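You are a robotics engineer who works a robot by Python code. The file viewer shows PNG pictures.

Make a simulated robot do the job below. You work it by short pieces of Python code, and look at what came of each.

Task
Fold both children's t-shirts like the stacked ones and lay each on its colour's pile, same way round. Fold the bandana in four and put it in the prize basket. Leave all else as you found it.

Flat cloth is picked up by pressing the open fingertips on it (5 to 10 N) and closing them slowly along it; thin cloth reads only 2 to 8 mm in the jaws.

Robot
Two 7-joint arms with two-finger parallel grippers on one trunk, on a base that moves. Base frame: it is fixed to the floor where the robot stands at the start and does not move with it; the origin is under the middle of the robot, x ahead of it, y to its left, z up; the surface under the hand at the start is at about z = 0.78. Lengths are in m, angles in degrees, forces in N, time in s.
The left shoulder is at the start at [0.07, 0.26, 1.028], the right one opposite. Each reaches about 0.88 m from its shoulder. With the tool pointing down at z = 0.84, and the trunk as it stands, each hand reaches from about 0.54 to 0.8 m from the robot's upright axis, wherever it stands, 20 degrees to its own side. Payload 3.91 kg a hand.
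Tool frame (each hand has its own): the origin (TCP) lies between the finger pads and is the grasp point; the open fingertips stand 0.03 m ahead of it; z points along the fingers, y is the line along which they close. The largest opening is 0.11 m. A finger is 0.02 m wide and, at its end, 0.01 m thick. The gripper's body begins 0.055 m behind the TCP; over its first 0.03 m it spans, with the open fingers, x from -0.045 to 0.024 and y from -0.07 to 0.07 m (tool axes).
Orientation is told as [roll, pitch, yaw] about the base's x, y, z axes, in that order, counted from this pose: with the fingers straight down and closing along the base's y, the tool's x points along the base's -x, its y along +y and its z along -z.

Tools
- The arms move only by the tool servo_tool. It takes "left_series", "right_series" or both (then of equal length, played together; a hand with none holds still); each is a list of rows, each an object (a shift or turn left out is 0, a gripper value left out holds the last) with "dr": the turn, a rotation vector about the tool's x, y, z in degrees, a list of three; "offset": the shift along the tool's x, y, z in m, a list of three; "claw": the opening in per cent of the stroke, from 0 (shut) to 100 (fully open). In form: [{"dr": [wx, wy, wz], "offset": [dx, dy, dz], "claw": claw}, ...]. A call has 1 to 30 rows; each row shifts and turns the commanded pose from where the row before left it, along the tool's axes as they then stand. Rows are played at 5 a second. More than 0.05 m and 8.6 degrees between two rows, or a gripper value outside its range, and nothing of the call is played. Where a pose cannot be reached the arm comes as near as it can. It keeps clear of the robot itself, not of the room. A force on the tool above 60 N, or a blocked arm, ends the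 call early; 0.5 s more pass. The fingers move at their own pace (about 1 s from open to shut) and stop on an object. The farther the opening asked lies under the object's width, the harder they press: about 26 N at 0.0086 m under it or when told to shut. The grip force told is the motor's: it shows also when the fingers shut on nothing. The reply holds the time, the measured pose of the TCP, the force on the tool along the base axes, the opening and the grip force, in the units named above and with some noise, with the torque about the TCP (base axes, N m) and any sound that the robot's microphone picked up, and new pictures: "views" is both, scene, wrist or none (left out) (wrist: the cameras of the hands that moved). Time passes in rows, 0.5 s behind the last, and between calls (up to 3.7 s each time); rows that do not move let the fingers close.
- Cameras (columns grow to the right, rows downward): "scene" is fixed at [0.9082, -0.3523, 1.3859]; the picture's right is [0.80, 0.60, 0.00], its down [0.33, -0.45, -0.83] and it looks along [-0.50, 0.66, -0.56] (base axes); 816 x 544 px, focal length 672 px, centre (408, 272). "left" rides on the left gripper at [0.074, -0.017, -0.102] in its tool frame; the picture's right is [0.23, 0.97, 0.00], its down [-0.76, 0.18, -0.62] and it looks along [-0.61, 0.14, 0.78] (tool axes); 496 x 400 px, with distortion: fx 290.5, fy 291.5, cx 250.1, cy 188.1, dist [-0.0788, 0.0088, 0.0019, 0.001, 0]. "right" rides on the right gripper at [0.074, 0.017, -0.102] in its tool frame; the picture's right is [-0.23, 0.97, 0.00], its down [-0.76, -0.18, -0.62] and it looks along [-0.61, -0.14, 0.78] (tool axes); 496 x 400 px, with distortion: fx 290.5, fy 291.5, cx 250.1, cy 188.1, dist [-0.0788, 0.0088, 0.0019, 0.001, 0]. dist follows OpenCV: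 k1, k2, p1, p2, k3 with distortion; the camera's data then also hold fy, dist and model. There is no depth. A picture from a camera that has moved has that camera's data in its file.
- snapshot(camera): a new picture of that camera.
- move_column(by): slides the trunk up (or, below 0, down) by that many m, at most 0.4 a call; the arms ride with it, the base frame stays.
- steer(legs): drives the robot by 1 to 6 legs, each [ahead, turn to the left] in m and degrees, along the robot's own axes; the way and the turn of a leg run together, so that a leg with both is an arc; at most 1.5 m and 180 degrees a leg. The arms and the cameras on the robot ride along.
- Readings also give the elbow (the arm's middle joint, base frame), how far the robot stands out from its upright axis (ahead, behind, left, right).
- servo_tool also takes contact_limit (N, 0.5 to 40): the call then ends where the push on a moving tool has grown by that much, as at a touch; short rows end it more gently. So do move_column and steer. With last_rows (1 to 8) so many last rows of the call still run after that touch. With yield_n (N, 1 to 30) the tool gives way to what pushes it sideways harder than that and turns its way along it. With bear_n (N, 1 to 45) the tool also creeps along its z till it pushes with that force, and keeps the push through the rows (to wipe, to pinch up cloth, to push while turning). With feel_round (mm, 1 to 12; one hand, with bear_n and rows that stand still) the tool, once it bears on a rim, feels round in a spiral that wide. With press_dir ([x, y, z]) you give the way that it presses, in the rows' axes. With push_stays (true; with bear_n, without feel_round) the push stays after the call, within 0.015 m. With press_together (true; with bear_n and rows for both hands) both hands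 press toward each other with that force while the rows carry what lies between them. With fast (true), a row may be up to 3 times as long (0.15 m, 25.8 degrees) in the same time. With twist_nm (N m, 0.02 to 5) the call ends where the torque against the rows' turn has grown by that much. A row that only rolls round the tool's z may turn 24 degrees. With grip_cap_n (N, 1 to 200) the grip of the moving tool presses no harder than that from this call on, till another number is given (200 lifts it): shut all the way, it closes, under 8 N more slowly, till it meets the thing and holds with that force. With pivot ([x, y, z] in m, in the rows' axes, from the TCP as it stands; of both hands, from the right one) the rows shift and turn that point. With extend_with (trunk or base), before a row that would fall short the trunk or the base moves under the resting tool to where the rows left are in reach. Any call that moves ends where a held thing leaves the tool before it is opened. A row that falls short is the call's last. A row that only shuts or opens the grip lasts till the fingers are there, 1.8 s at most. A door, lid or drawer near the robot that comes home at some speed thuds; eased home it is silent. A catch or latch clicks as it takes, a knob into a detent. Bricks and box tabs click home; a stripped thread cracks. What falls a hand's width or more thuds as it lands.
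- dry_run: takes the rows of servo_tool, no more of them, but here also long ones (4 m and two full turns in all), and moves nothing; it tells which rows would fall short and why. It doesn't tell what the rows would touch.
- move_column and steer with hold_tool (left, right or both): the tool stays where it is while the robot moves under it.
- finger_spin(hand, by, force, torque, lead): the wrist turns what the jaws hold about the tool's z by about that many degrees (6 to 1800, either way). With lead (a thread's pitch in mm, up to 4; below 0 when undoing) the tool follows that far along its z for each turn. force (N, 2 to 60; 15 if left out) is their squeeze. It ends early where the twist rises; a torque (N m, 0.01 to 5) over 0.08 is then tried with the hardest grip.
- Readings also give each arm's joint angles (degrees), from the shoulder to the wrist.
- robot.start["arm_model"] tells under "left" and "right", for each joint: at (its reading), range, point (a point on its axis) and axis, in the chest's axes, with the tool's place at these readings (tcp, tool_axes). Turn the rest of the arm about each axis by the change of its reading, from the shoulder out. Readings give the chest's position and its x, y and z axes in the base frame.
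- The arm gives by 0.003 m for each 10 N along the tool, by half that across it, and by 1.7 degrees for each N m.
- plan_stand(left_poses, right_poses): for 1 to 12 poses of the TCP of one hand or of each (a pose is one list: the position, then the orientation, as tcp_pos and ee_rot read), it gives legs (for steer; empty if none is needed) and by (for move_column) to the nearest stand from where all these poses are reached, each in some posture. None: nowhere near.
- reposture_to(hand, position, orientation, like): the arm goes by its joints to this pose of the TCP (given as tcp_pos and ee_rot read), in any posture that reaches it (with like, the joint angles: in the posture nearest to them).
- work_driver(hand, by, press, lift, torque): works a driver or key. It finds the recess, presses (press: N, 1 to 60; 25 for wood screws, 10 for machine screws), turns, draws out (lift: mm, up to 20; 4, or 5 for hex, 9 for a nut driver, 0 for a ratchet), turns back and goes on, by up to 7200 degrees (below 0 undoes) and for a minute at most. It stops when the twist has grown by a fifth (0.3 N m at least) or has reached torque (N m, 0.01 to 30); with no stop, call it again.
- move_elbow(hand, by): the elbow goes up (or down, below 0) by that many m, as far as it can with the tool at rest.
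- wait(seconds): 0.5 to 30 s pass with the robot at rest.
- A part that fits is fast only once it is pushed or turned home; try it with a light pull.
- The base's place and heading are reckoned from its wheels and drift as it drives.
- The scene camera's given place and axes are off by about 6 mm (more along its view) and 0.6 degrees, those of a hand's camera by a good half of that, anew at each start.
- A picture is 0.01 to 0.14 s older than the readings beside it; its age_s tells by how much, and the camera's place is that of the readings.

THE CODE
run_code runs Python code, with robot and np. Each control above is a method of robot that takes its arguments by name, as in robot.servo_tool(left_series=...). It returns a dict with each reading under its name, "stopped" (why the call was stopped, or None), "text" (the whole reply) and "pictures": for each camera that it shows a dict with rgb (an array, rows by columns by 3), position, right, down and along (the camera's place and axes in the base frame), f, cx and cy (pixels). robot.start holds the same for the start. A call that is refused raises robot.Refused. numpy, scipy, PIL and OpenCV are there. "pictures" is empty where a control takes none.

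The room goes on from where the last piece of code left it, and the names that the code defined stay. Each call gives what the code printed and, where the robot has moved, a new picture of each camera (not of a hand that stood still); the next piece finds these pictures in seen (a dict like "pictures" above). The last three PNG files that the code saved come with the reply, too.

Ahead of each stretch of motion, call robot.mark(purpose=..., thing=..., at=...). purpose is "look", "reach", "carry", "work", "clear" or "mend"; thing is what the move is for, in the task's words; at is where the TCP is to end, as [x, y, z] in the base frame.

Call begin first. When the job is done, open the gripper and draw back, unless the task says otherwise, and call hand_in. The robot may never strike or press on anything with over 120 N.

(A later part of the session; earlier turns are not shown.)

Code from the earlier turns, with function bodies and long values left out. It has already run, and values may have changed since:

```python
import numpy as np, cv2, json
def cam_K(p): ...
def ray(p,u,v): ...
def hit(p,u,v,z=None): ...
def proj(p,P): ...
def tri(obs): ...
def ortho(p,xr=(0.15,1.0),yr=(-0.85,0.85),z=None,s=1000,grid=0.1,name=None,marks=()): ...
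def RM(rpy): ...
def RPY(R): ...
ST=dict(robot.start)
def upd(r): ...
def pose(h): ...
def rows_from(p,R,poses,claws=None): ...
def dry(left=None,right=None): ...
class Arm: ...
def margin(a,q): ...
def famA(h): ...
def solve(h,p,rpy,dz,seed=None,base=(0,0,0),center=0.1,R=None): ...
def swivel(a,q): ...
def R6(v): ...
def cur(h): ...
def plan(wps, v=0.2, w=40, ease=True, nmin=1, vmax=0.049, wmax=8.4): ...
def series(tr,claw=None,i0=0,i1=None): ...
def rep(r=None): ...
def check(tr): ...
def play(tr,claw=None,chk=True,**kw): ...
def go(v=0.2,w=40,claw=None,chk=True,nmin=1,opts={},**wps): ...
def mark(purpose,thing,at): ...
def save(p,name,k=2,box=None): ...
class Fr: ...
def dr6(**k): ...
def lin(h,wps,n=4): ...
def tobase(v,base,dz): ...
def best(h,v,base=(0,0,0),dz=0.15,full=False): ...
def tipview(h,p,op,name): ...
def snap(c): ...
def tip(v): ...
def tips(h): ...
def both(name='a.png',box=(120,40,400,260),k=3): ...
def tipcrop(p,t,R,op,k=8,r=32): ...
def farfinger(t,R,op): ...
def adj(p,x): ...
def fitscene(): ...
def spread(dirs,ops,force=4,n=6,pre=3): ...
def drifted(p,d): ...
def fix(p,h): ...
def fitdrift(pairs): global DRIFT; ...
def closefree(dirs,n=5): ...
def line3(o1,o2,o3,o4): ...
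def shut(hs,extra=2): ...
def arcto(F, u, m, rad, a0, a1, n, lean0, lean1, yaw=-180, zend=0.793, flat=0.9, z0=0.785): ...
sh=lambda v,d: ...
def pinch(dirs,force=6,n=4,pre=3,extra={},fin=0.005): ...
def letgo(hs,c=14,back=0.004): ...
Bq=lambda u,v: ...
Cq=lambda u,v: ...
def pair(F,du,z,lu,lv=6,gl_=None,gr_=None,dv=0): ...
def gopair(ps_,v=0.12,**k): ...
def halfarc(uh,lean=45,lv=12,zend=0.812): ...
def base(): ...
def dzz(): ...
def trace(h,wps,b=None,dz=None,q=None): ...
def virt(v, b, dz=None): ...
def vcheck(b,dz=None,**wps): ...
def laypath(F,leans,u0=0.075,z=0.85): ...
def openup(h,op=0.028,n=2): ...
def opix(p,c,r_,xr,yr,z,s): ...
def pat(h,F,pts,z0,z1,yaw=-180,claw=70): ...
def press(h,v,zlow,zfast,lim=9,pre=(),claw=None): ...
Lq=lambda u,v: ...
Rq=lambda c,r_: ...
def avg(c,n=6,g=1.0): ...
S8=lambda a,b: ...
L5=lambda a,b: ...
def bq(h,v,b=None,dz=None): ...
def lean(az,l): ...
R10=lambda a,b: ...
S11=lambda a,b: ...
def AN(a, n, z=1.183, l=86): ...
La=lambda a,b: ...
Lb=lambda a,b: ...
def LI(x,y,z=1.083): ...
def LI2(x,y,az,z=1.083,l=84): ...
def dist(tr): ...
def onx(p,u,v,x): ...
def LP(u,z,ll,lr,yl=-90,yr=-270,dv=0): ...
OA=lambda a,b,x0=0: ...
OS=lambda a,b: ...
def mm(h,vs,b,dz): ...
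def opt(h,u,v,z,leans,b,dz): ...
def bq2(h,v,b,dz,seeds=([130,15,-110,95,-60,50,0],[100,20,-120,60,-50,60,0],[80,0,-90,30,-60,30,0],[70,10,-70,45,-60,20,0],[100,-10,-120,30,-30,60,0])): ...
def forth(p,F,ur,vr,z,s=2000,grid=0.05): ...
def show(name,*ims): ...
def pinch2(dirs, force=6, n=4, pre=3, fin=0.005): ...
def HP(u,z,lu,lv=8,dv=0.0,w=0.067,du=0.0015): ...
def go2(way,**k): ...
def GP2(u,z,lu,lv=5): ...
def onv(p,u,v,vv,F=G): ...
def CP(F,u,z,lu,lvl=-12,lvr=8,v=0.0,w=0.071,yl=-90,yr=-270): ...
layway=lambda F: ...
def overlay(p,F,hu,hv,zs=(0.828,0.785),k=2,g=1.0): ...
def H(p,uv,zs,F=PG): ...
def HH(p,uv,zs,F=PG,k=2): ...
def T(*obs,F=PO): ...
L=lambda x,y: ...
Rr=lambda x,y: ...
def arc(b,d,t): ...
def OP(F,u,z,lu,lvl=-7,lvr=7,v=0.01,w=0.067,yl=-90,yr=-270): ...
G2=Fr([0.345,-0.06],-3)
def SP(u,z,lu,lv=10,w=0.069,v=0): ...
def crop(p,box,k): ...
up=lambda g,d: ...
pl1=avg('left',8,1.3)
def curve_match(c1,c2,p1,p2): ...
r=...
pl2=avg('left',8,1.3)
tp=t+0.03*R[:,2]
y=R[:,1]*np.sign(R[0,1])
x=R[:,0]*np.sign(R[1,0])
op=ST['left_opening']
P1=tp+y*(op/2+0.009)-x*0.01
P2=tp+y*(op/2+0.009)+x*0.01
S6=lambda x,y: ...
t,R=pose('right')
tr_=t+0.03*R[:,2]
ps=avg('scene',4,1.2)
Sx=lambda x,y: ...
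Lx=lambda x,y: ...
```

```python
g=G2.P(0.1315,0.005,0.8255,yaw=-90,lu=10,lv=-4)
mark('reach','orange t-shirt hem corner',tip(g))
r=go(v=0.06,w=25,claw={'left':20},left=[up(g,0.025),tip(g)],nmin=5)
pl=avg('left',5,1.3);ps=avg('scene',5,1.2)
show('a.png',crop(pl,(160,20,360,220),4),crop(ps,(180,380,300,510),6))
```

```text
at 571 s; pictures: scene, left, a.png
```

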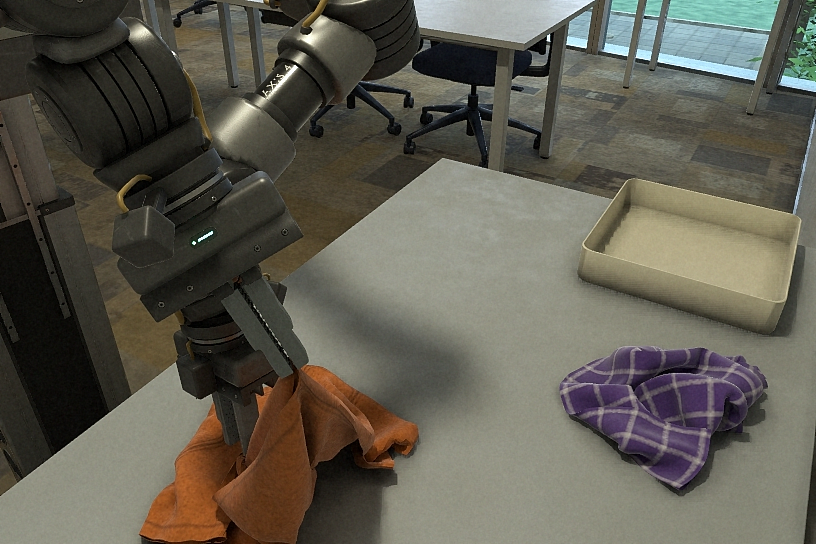

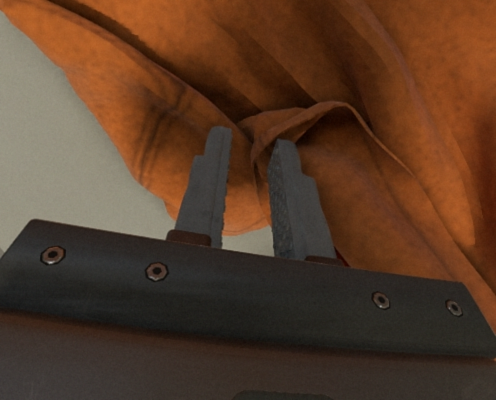

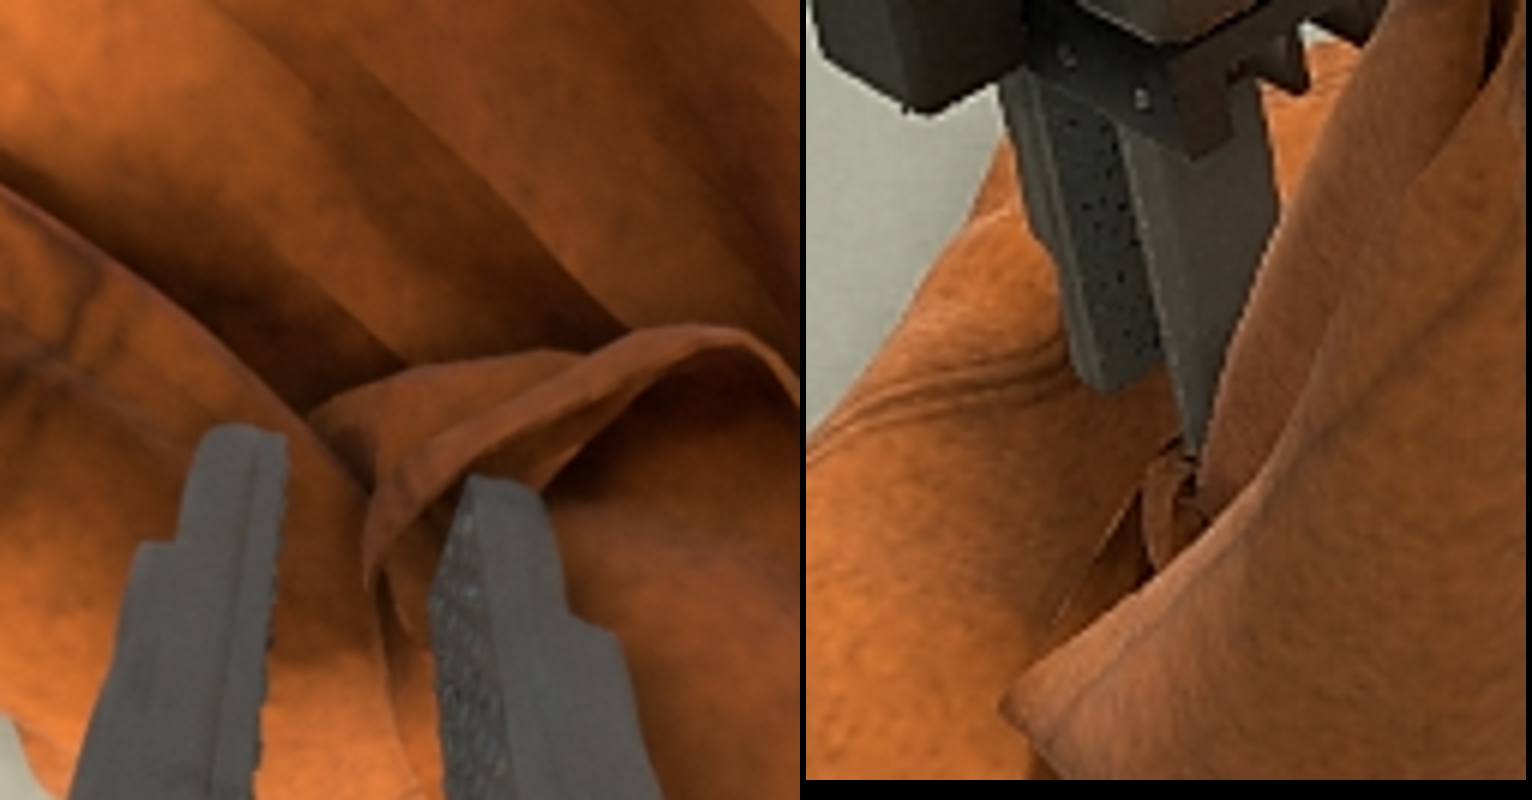

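```python
Sx=lambda x,y:(ps,180+(x-806)/6-.5,380+y/6-.5);Lx=lambda x,y:(pl,160+x/4-.5,20+y/4-.5)
curve_match([(640,385),(540,435),(470,470),(425,505),(378,560),(378,640),(395,740)],[(1290,210),(1225,380),(1185,430),(1160,448),(1140,490),(1095,560),(1060,620),(1030,670)],Lx,Sx)
for z in (0.81,0.815,0.82,0.825,0.83): print(z,G2.inv(hit(*Lx(425,505),z)).round(3))
print(G2.inv(tips('left')),tips('left'),ST['left_opening'])
```

```text
(640, 385) []
(540, 435) []
(470, 470) [([1290.0, 210.0], [0.132, 0.031], np.float64(0.851))]
(425, 505) [([1240.0, 340.0], [0.136, 0.014], np.float64(0.833))]
(378, 560) [([1169.0, 442.0], [0.136, -0.004], np.float64(0.822))]
(378, 640) [([1103.0, 548.0], [0.142, -0.023], np.float64(0.817))]
(395, 740) [([1030.0, 670.0], [0.152, -0.047], np.float64(0.815))]
0.81 [ 0.145 -0.002]
0.815 [0.143 0.001]
0.82 [0.141 0.005]
0.825 [0.139 0.008]
0.83 [0.137 0.012]
[0.1315306  0.00411785] [ 0.47656585 -0.06277157  0.82524284] 0.0214
at 571 s; pictures: none, as the robot has not moved
```

```python
g=G2.P(0.136,0.007,0.824,yaw=-90,lu=10,lv=-4)
r=go(v=0.05,w=25,left=[tip(g),tip(g)],right=[tip(G2.P(0.277,-0.03,1.055,yaw=-210,lu=28,lv=10)),tip(G2.P(0.265,-0.028,1.088,yaw=-210,lu=28,lv=10))])
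pl=avg('left',5,1.3);ps=avg('scene',5,1.2)
show('a.png',crop(pl,(160,20,360,220),4),crop(ps,(180,380,300,510),6))
```

```text
at 573 s; pictures: scene, right, left, a.png
```

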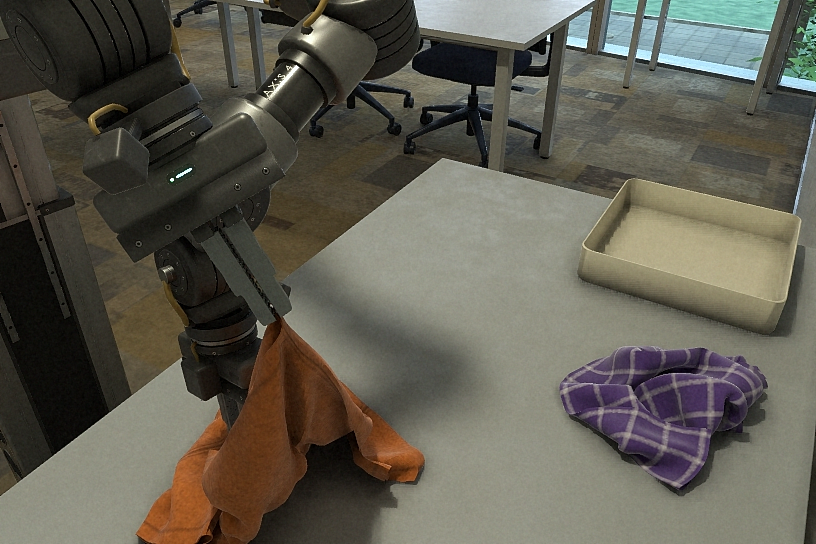

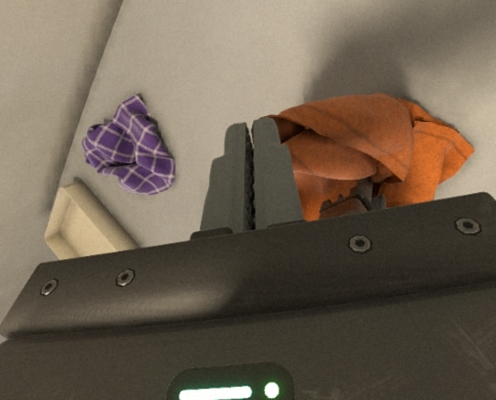

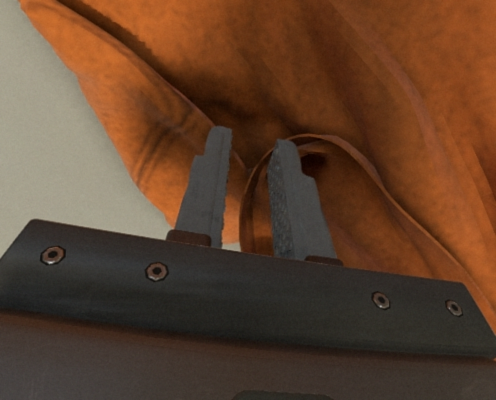

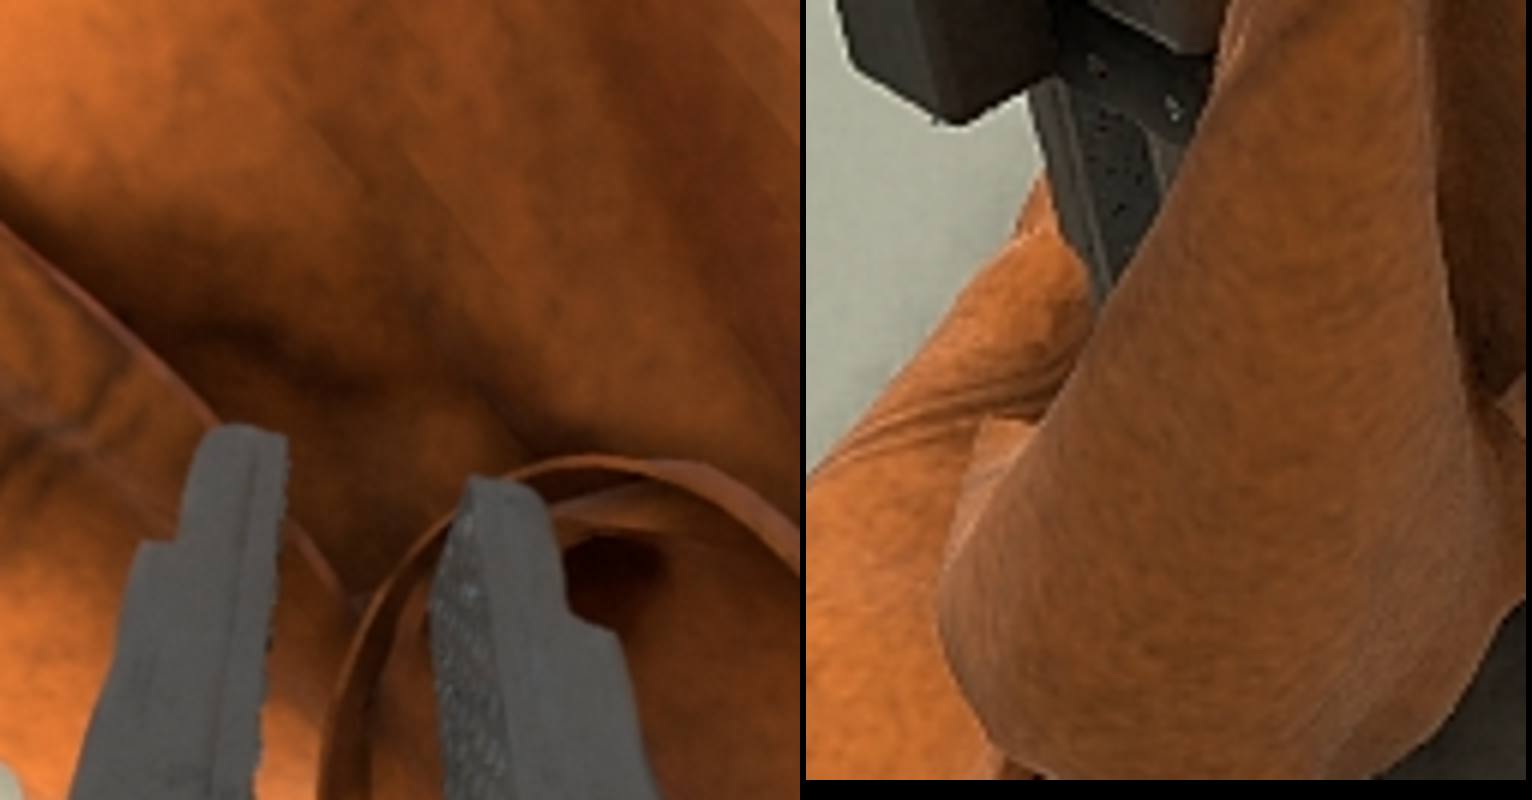

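```python
pr=avg('right',8,1.5);pl=avg('left',8,1.8)
show('a.png',crop(pr,(290,130,440,230),8))
show('b.png',crop(pl,(200,90,420,280),6))
print(proj(pr,tips('left')))
```

```text
[371.70941342 189.01155121]
at 573 s; pictures: a.png, b.png
```

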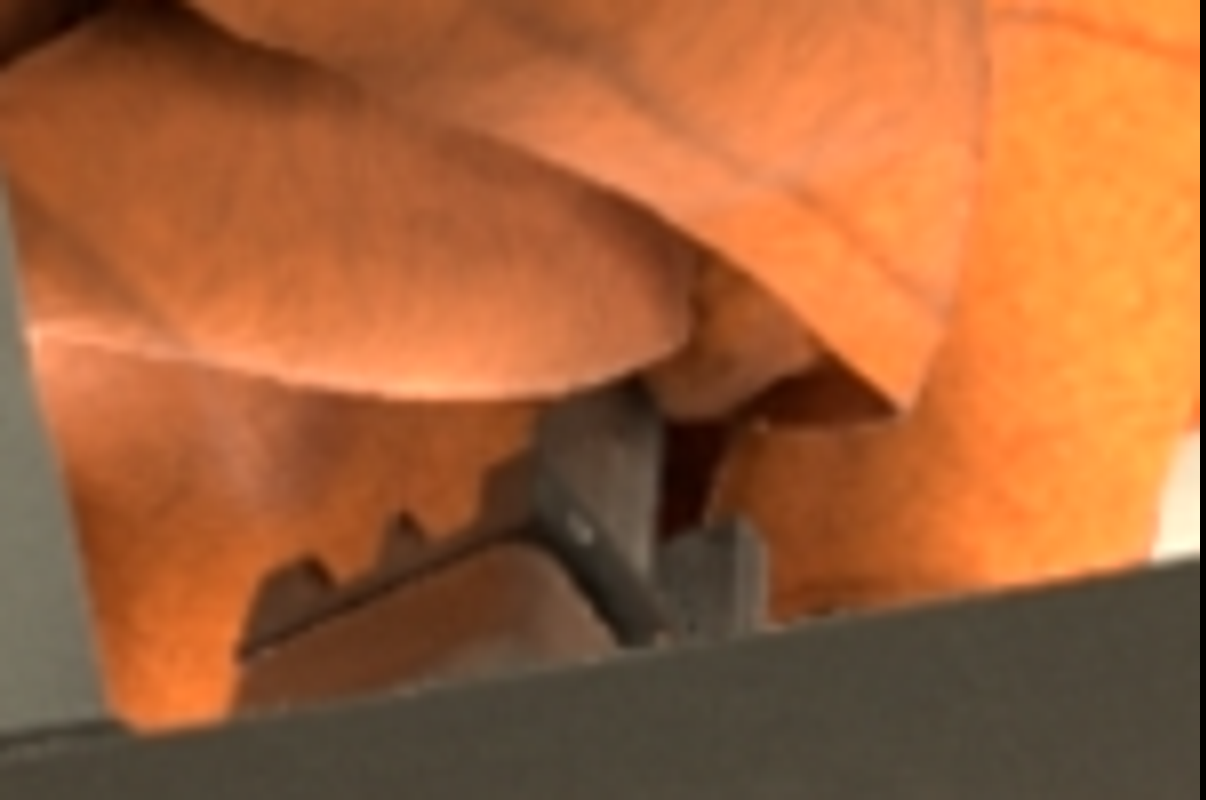

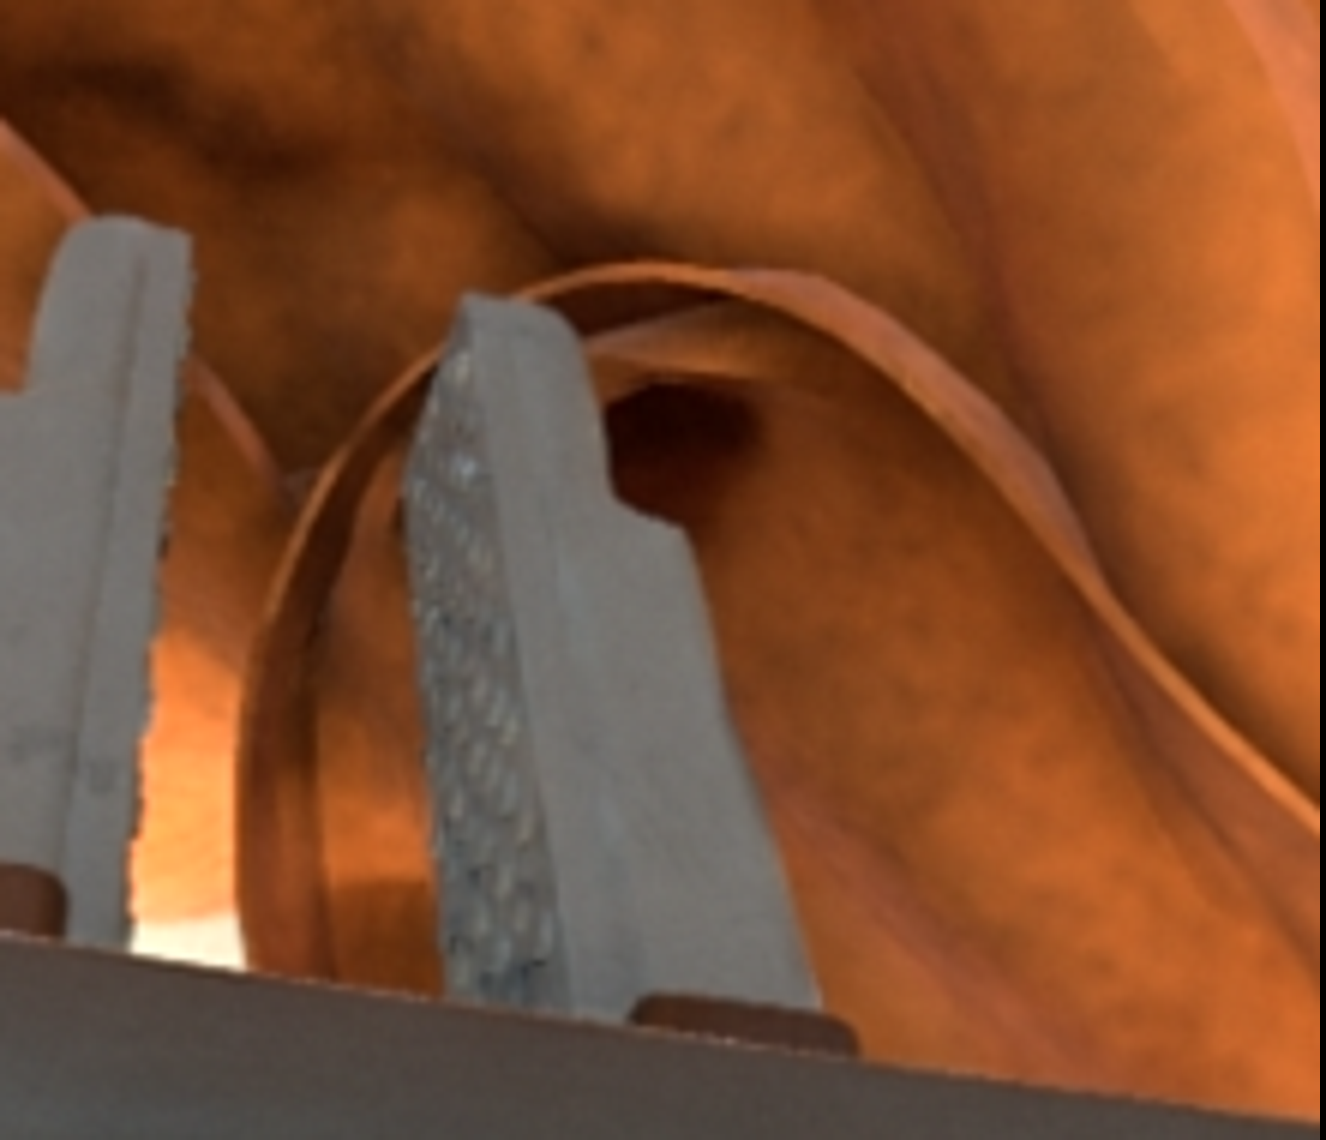

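```python
g=G2.P(0.147,0.006,0.838,yaw=-90,lu=32,lv=-4)
r=go(v=0.05,w=20,claw={'left':26},left=[tip(g)],right=[tip(G2.P(0.262,-0.028,1.10,yaw=-210,lu=28,lv=10))])
pl=avg('left',6,1.7);ps=avg('scene',5,1.2);pr=avg('right',5,1.4)
show('a.png',crop(pl,(180,60,400,260),4),crop(ps,(180,360,300,510),5))
show('b.png',crop(pr,(290,110,460,230),6))
```

```text
at 575 s; pictures: scene, right, left, a.png, b.png
```

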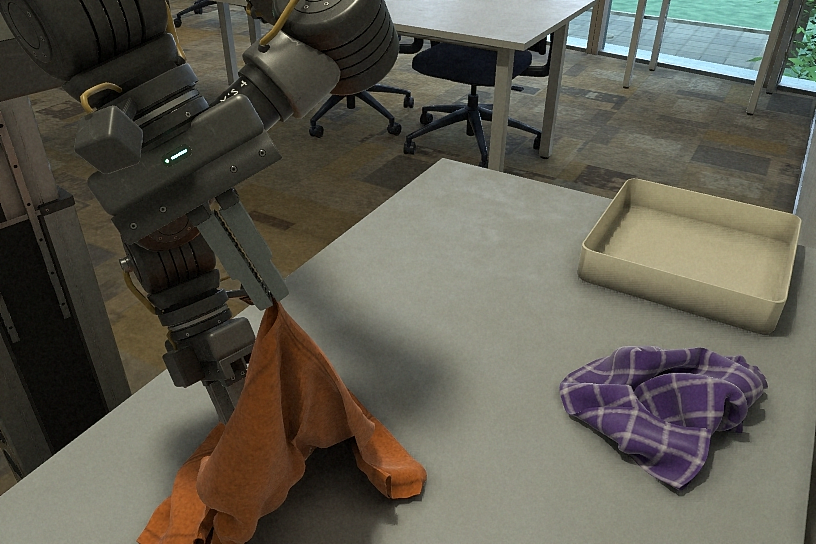

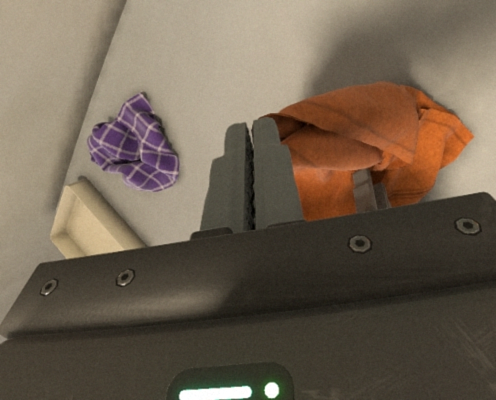

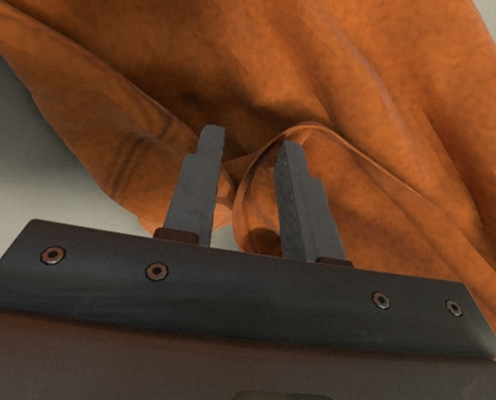

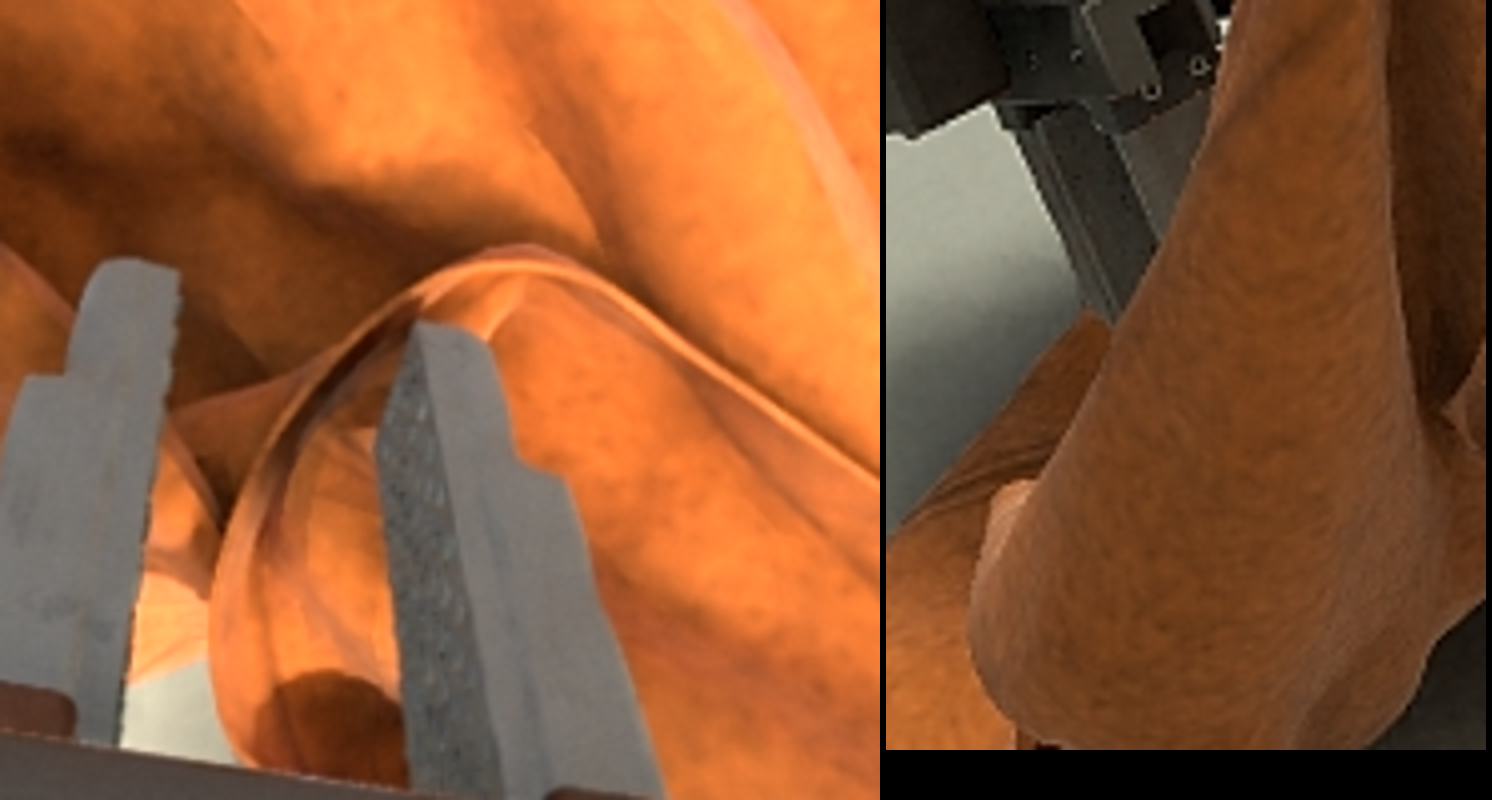

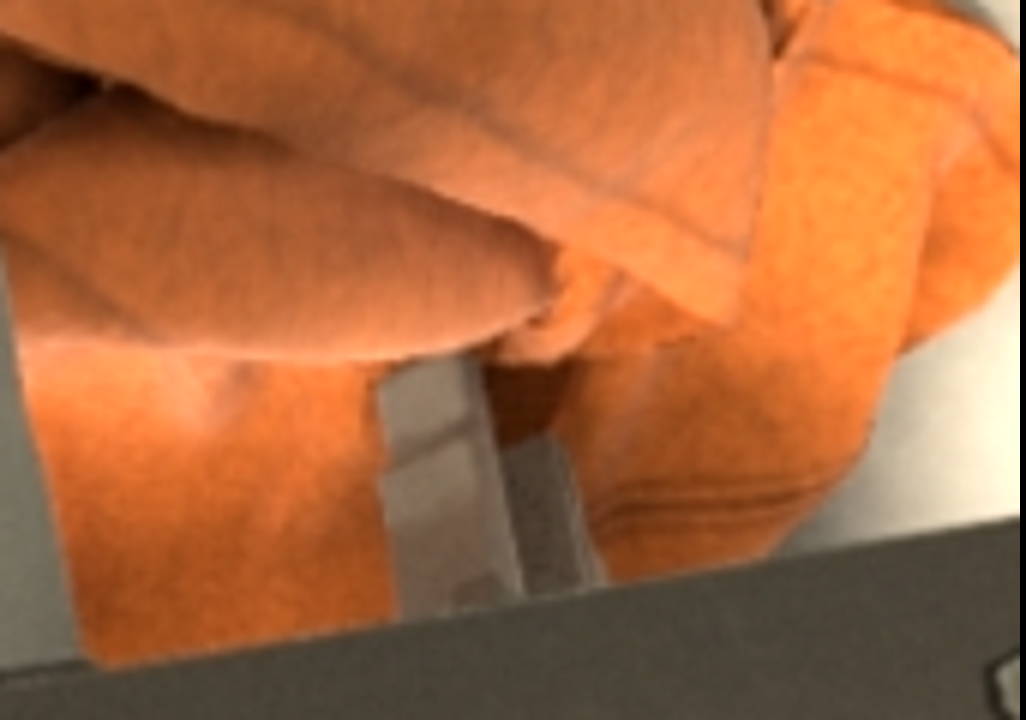

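```python
Rx=lambda x,y:(pr,290+x/6-.5,110+y/6-.5);Lx=lambda x,y:(pl,180+x/4-.5,60+y/4-.5)
def curve_match(c1,c2,p1,p2,F=G2,tool=None):
    c2=np.array(c2,float);t=np.r_[0,np.cumsum(np.linalg.norm(np.diff(c2,axis=0),axis=1))];tt=np.linspace(0,t[-1],200);C=np.c_[np.interp(tt,t,c2[:,0]),np.interp(tt,t,c2[:,1])]
    for q in c1:
        res=[tri([p1(*q),p2(*c)]) for c in C];e=np.array([r_[1][0] for r_ in res])
        idx=[i for i in range(len(e)) if e[i]<0.003 and e[i]<=e[max(i-1,0)] and e[i]<=e[min(i+1,len(e)-1)]]
        f=lambda X:[] if tool is None else (pose(tool)[1].T@(X-tips(tool))).round(3).tolist()
        print(q,[(C[i].round().tolist(),F.inv(res[i][0]).round(3).tolist(),float(round(res[i][0][2],3)),f(res[i][0])) for i in idx])
curve_match([(850,465),(700,365),(600,290),(500,265),(420,298),(350,350),(280,425),(225,530),(210,620),(240,750)],[(20,340),(300,360),(430,360),(500,366),(560,366),(650,348),(735,325)],Lx,Rx,tool='left')
t,R=pose('left');tp=tips('left');op=ST['left_opening']
for sy in (-1,1):
    for sx in (-1,1):
        P=tp+R[:,1]*sy*op/2+R[:,0]*sx*0.01;print(sy,sx,((proj(pr,P)+.5-[290,110])*6).round(),((proj(pl,P)+.5-[180,60])*4).round())
```

```text
(850, 465) [([258.0, 357.0], [0.192, 0.023], 0.89, [0.015, 0.066, -0.021])]
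(700, 365) [([295.0, 360.0], [0.184, 0.024], 0.87, [0.017, 0.05, -0.009])]
(600, 290) [([313.0, 360.0], [0.179, 0.025], 0.855, [0.019, 0.038, 0.001])]
(500, 265) [([349.0, 360.0], [0.173, 0.022], 0.844, [0.016, 0.026, 0.007])]
(420, 298) [([400.0, 360.0], [0.167, 0.014], 0.839, [0.009, 0.018, 0.009])]
(350, 350) [([454.0, 362.0], [0.16, 0.005], 0.837, [-0.001, 0.011, 0.008])]
(280, 425) [([519.0, 366.0], [0.152, -0.007], 0.837, [-0.012, 0.004, 0.004])]
(225, 530) [([601.0, 358.0], [0.145, -0.023], 0.839, [-0.029, -0.001, -0.0])]
(210, 620) [([665.0, 344.0], [0.143, -0.036], 0.844, [-0.043, 0.0, -0.005])]
(240, 750) [([732.0, 326.0], [0.144, -0.051], 0.859, [-0.058, 0.008, -0.015])]
-1 -1 [553. 425.] [152. 403.]
-1 1 [474. 461.] [178. 269.]
1 -1 [487. 360.] [359. 443.]
1 1 [407. 399.] [401. 316.]
at 575 s; pictures: none, as the robot has not moved
```

```python
g=G2.P(0.168,0.008,0.829,yaw=-90,lu=32,lv=-4)
r=go(v=0.04,w=20,claw={'left':41},left=[tip(g)],nmin=4)
p1=avg('left',3,1.7);p2=avg('right',3,1.4)
show('a.png',crop(p1,(160,60,400,260),4),crop(p2,(290,110,460,230),5))
```

```text
at 576 s; pictures: scene, left, a.png
```

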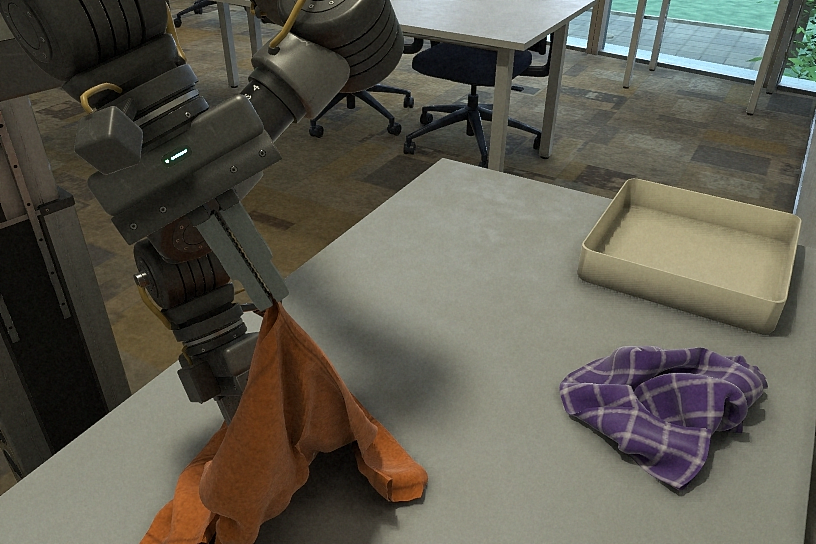

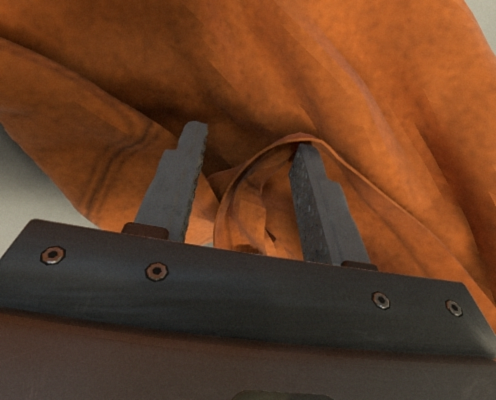

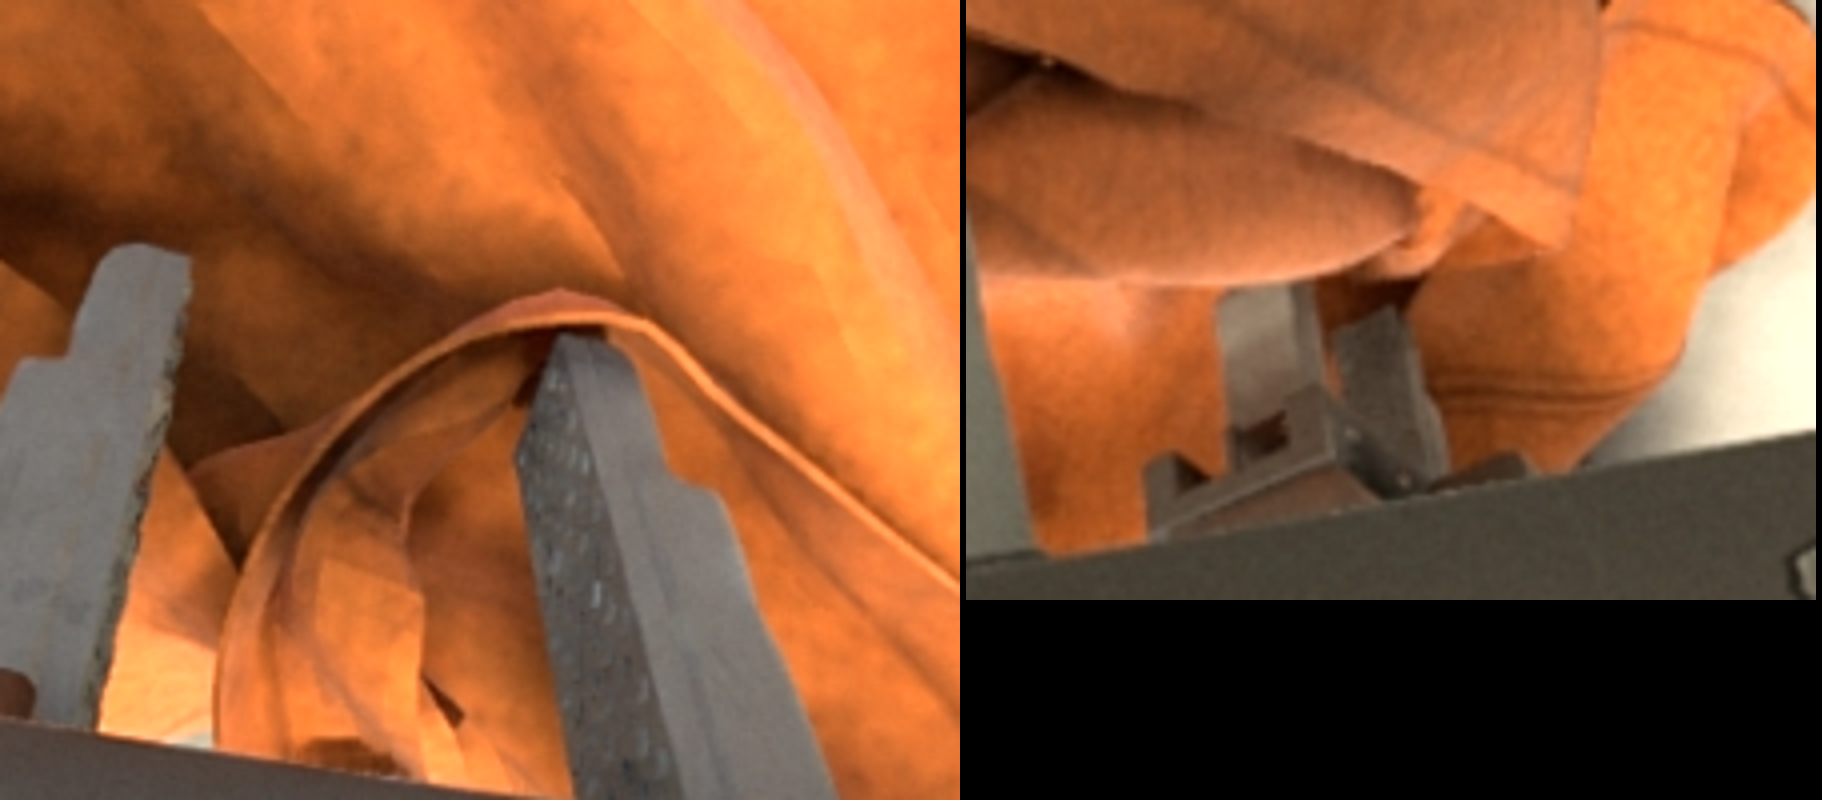

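```python
Rx=lambda x,y:(p2,290+(x-966)/5-.5,110+y/5-.5);Lx=lambda x,y:(p1,160+x/4-.5,60+y/4-.5)
curve_match([(640,325),(520,322),(430,355),(370,400),(320,445),(260,530),(220,640)],[(980,275),(1220,288),(1300,280),(1360,275),(1420,275),(1480,262),(1560,248)],Lx,Rx,tool='left')
```

```text
(640, 325) [([1203.0, 287.0], [0.186, 0.029], 0.854, [0.02, 0.028, -0.013])]
(520, 322) [([1243.0, 286.0], [0.178, 0.023], 0.844, [0.015, 0.016, -0.008])]
(430, 355) [([1287.0, 281.0], [0.172, 0.014], 0.837, [0.006, 0.008, -0.005])]
(370, 400) [([1325.0, 278.0], [0.167, 0.006], 0.835, [-0.002, 0.002, -0.005])]
(320, 445) [([1360.0, 275.0], [0.163, -0.002], 0.833, [-0.01, -0.003, -0.005])]
(260, 530) [([1416.0, 275.0], [0.156, -0.014], 0.834, [-0.023, -0.008, -0.009])]
(220, 640) [([1485.0, 261.0], [0.152, -0.032], 0.838, [-0.04, -0.011, -0.014])]
at 576 s; pictures: none, as the robot has not moved
```

```python
t,R=pose('left');d=R@np.array([-0.006,0,0.008])
r=closefree({'left':d},n=5);print(ST['left_opening'],ST['left_grip_force'])
mark('work','orange t-shirt hem',tip(G2.P(0.17,0.09,0.93)))
r=go(v=0.1,w=30,left=[tip(G2.P(0.165,0.02,0.86,yaw=-98,lu=30,lv=-6)),tip(G2.P(0.175,0.10,0.96,yaw=-125,lu=26,lv=-10))],right=[tip(G2.P(0.262,-0.035,1.10,yaw=-212,lu=28,lv=10)),tip(G2.P(0.255,-0.085,1.10,yaw=-228,lu=28,lv=10))]);rep(r)
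pl=avg('left',3,1.4);ps=avg('scene',3,1.2)
show('a.png',crop(pl,(60,0,496,260),2),crop(ps,(100,230,500,544),2))
```

```text
0.0027 26.7
left [   0.512    0.037    0.986 -127.968   25.421  -11.279] F [0.2, -0.1, 1.7] op 0.0027 g 25.7 q [100.3, 17.1, -124.6, 120.4, -51.0, -33.7, 61.7]
right [   0.581   -0.163    1.126 -230.915   28.299    8.39 ] F [1.0, 0.3, -0.5] op 0.002 g 3.4 q [104.8, 19.3, -100.7, 106.9, -68.9, -15.5, 44.0]
t 581.2 base [0.0085, -0.0421, -3.6] chest [0.008, -0.0429, 1.3091] stopped None
  > left joints allow a turn about the tool's z of: [240.0, -110.0]
  > right joints allow a turn about the tool's z of: [130.0, -230.0]
at 582 s; pictures: scene, right, left, a.png
```

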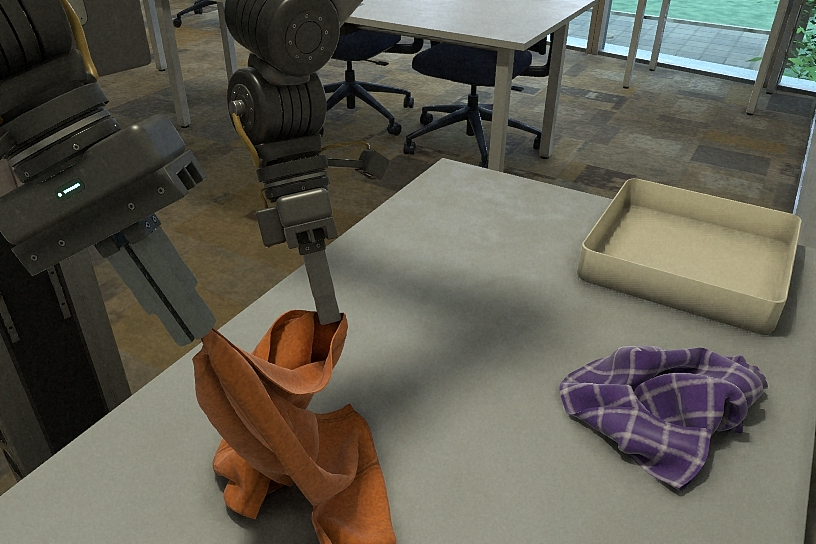

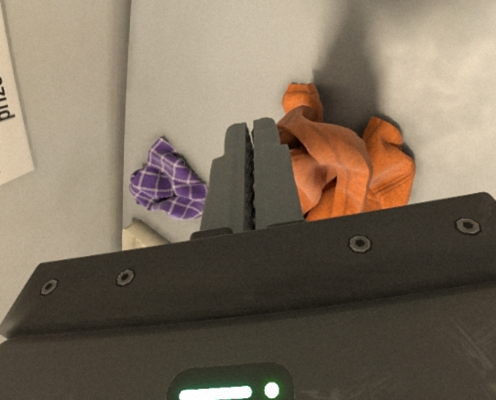

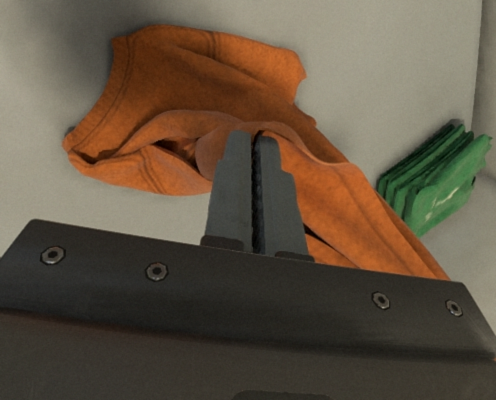

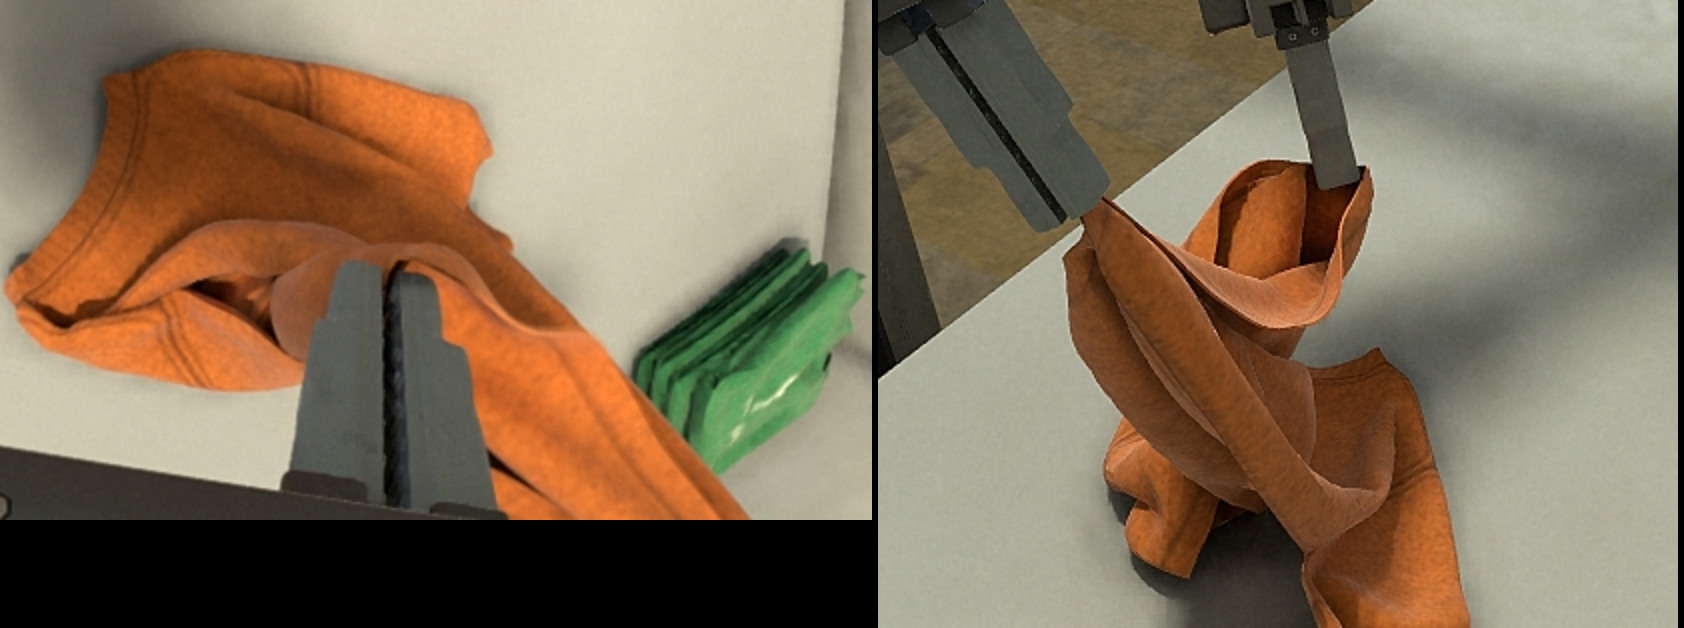

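```python
def LP2(u,z,lu,hw,lvl=-12,lvr=12,yl=-175,yr=-268,dv=0.0):
    return tip(G2.P(u,hw+dv,z,yaw=yl,lu=lu,lv=lvl)),tip(G2.P(u,-hw+dv,z,yaw=yr,lu=lu,lv=lvr))
way=[(tip(G2.P(0.23,0.135,1.13,yaw=-152,lu=30,lv=-12)),tip(G2.P(0.27,-0.115,1.19,yaw=-250,lu=32,lv=12))),LP2(0.33,1.30,42,0.135)]
mark('work','orange t-shirt hem',way[-1][1])
r=go2(way,v=0.15,w=30);rep(r)
pl=avg('left',2,1.3);pr=avg('right',2,1.1);ps=avg('scene',2,1.2)
show('a.png',pl['rgb'],pr['rgb'],ps['rgb'])
```

```text
left [   0.662    0.064    1.322 -178.065   41.457  -14.408] F [0.2, -0.1, 3.0] op 0.0027 g 25.6 q [133.6, 24.4, -117.9, 100.4, -52.4, -1.4, -5.8]
right [   0.647   -0.216    1.322 -270.929   42.722    9.975] F [0.9, -0.1, -1.2] op 0.002 g 3.5 q [120.4, 25.7, -95.3, 96.2, -69.6, -7.8, 69.7]
t 585.3 base [0.0085, -0.0421, -3.6] chest [0.0079, -0.0428, 1.3086] stopped None
  > left joints allow a turn about the tool's z of: [170.0, -180.0]
  > right joints allow a turn about the tool's z of: [100.0, -260.0]
at 588 s; pictures: scene, right, left, a.png
```

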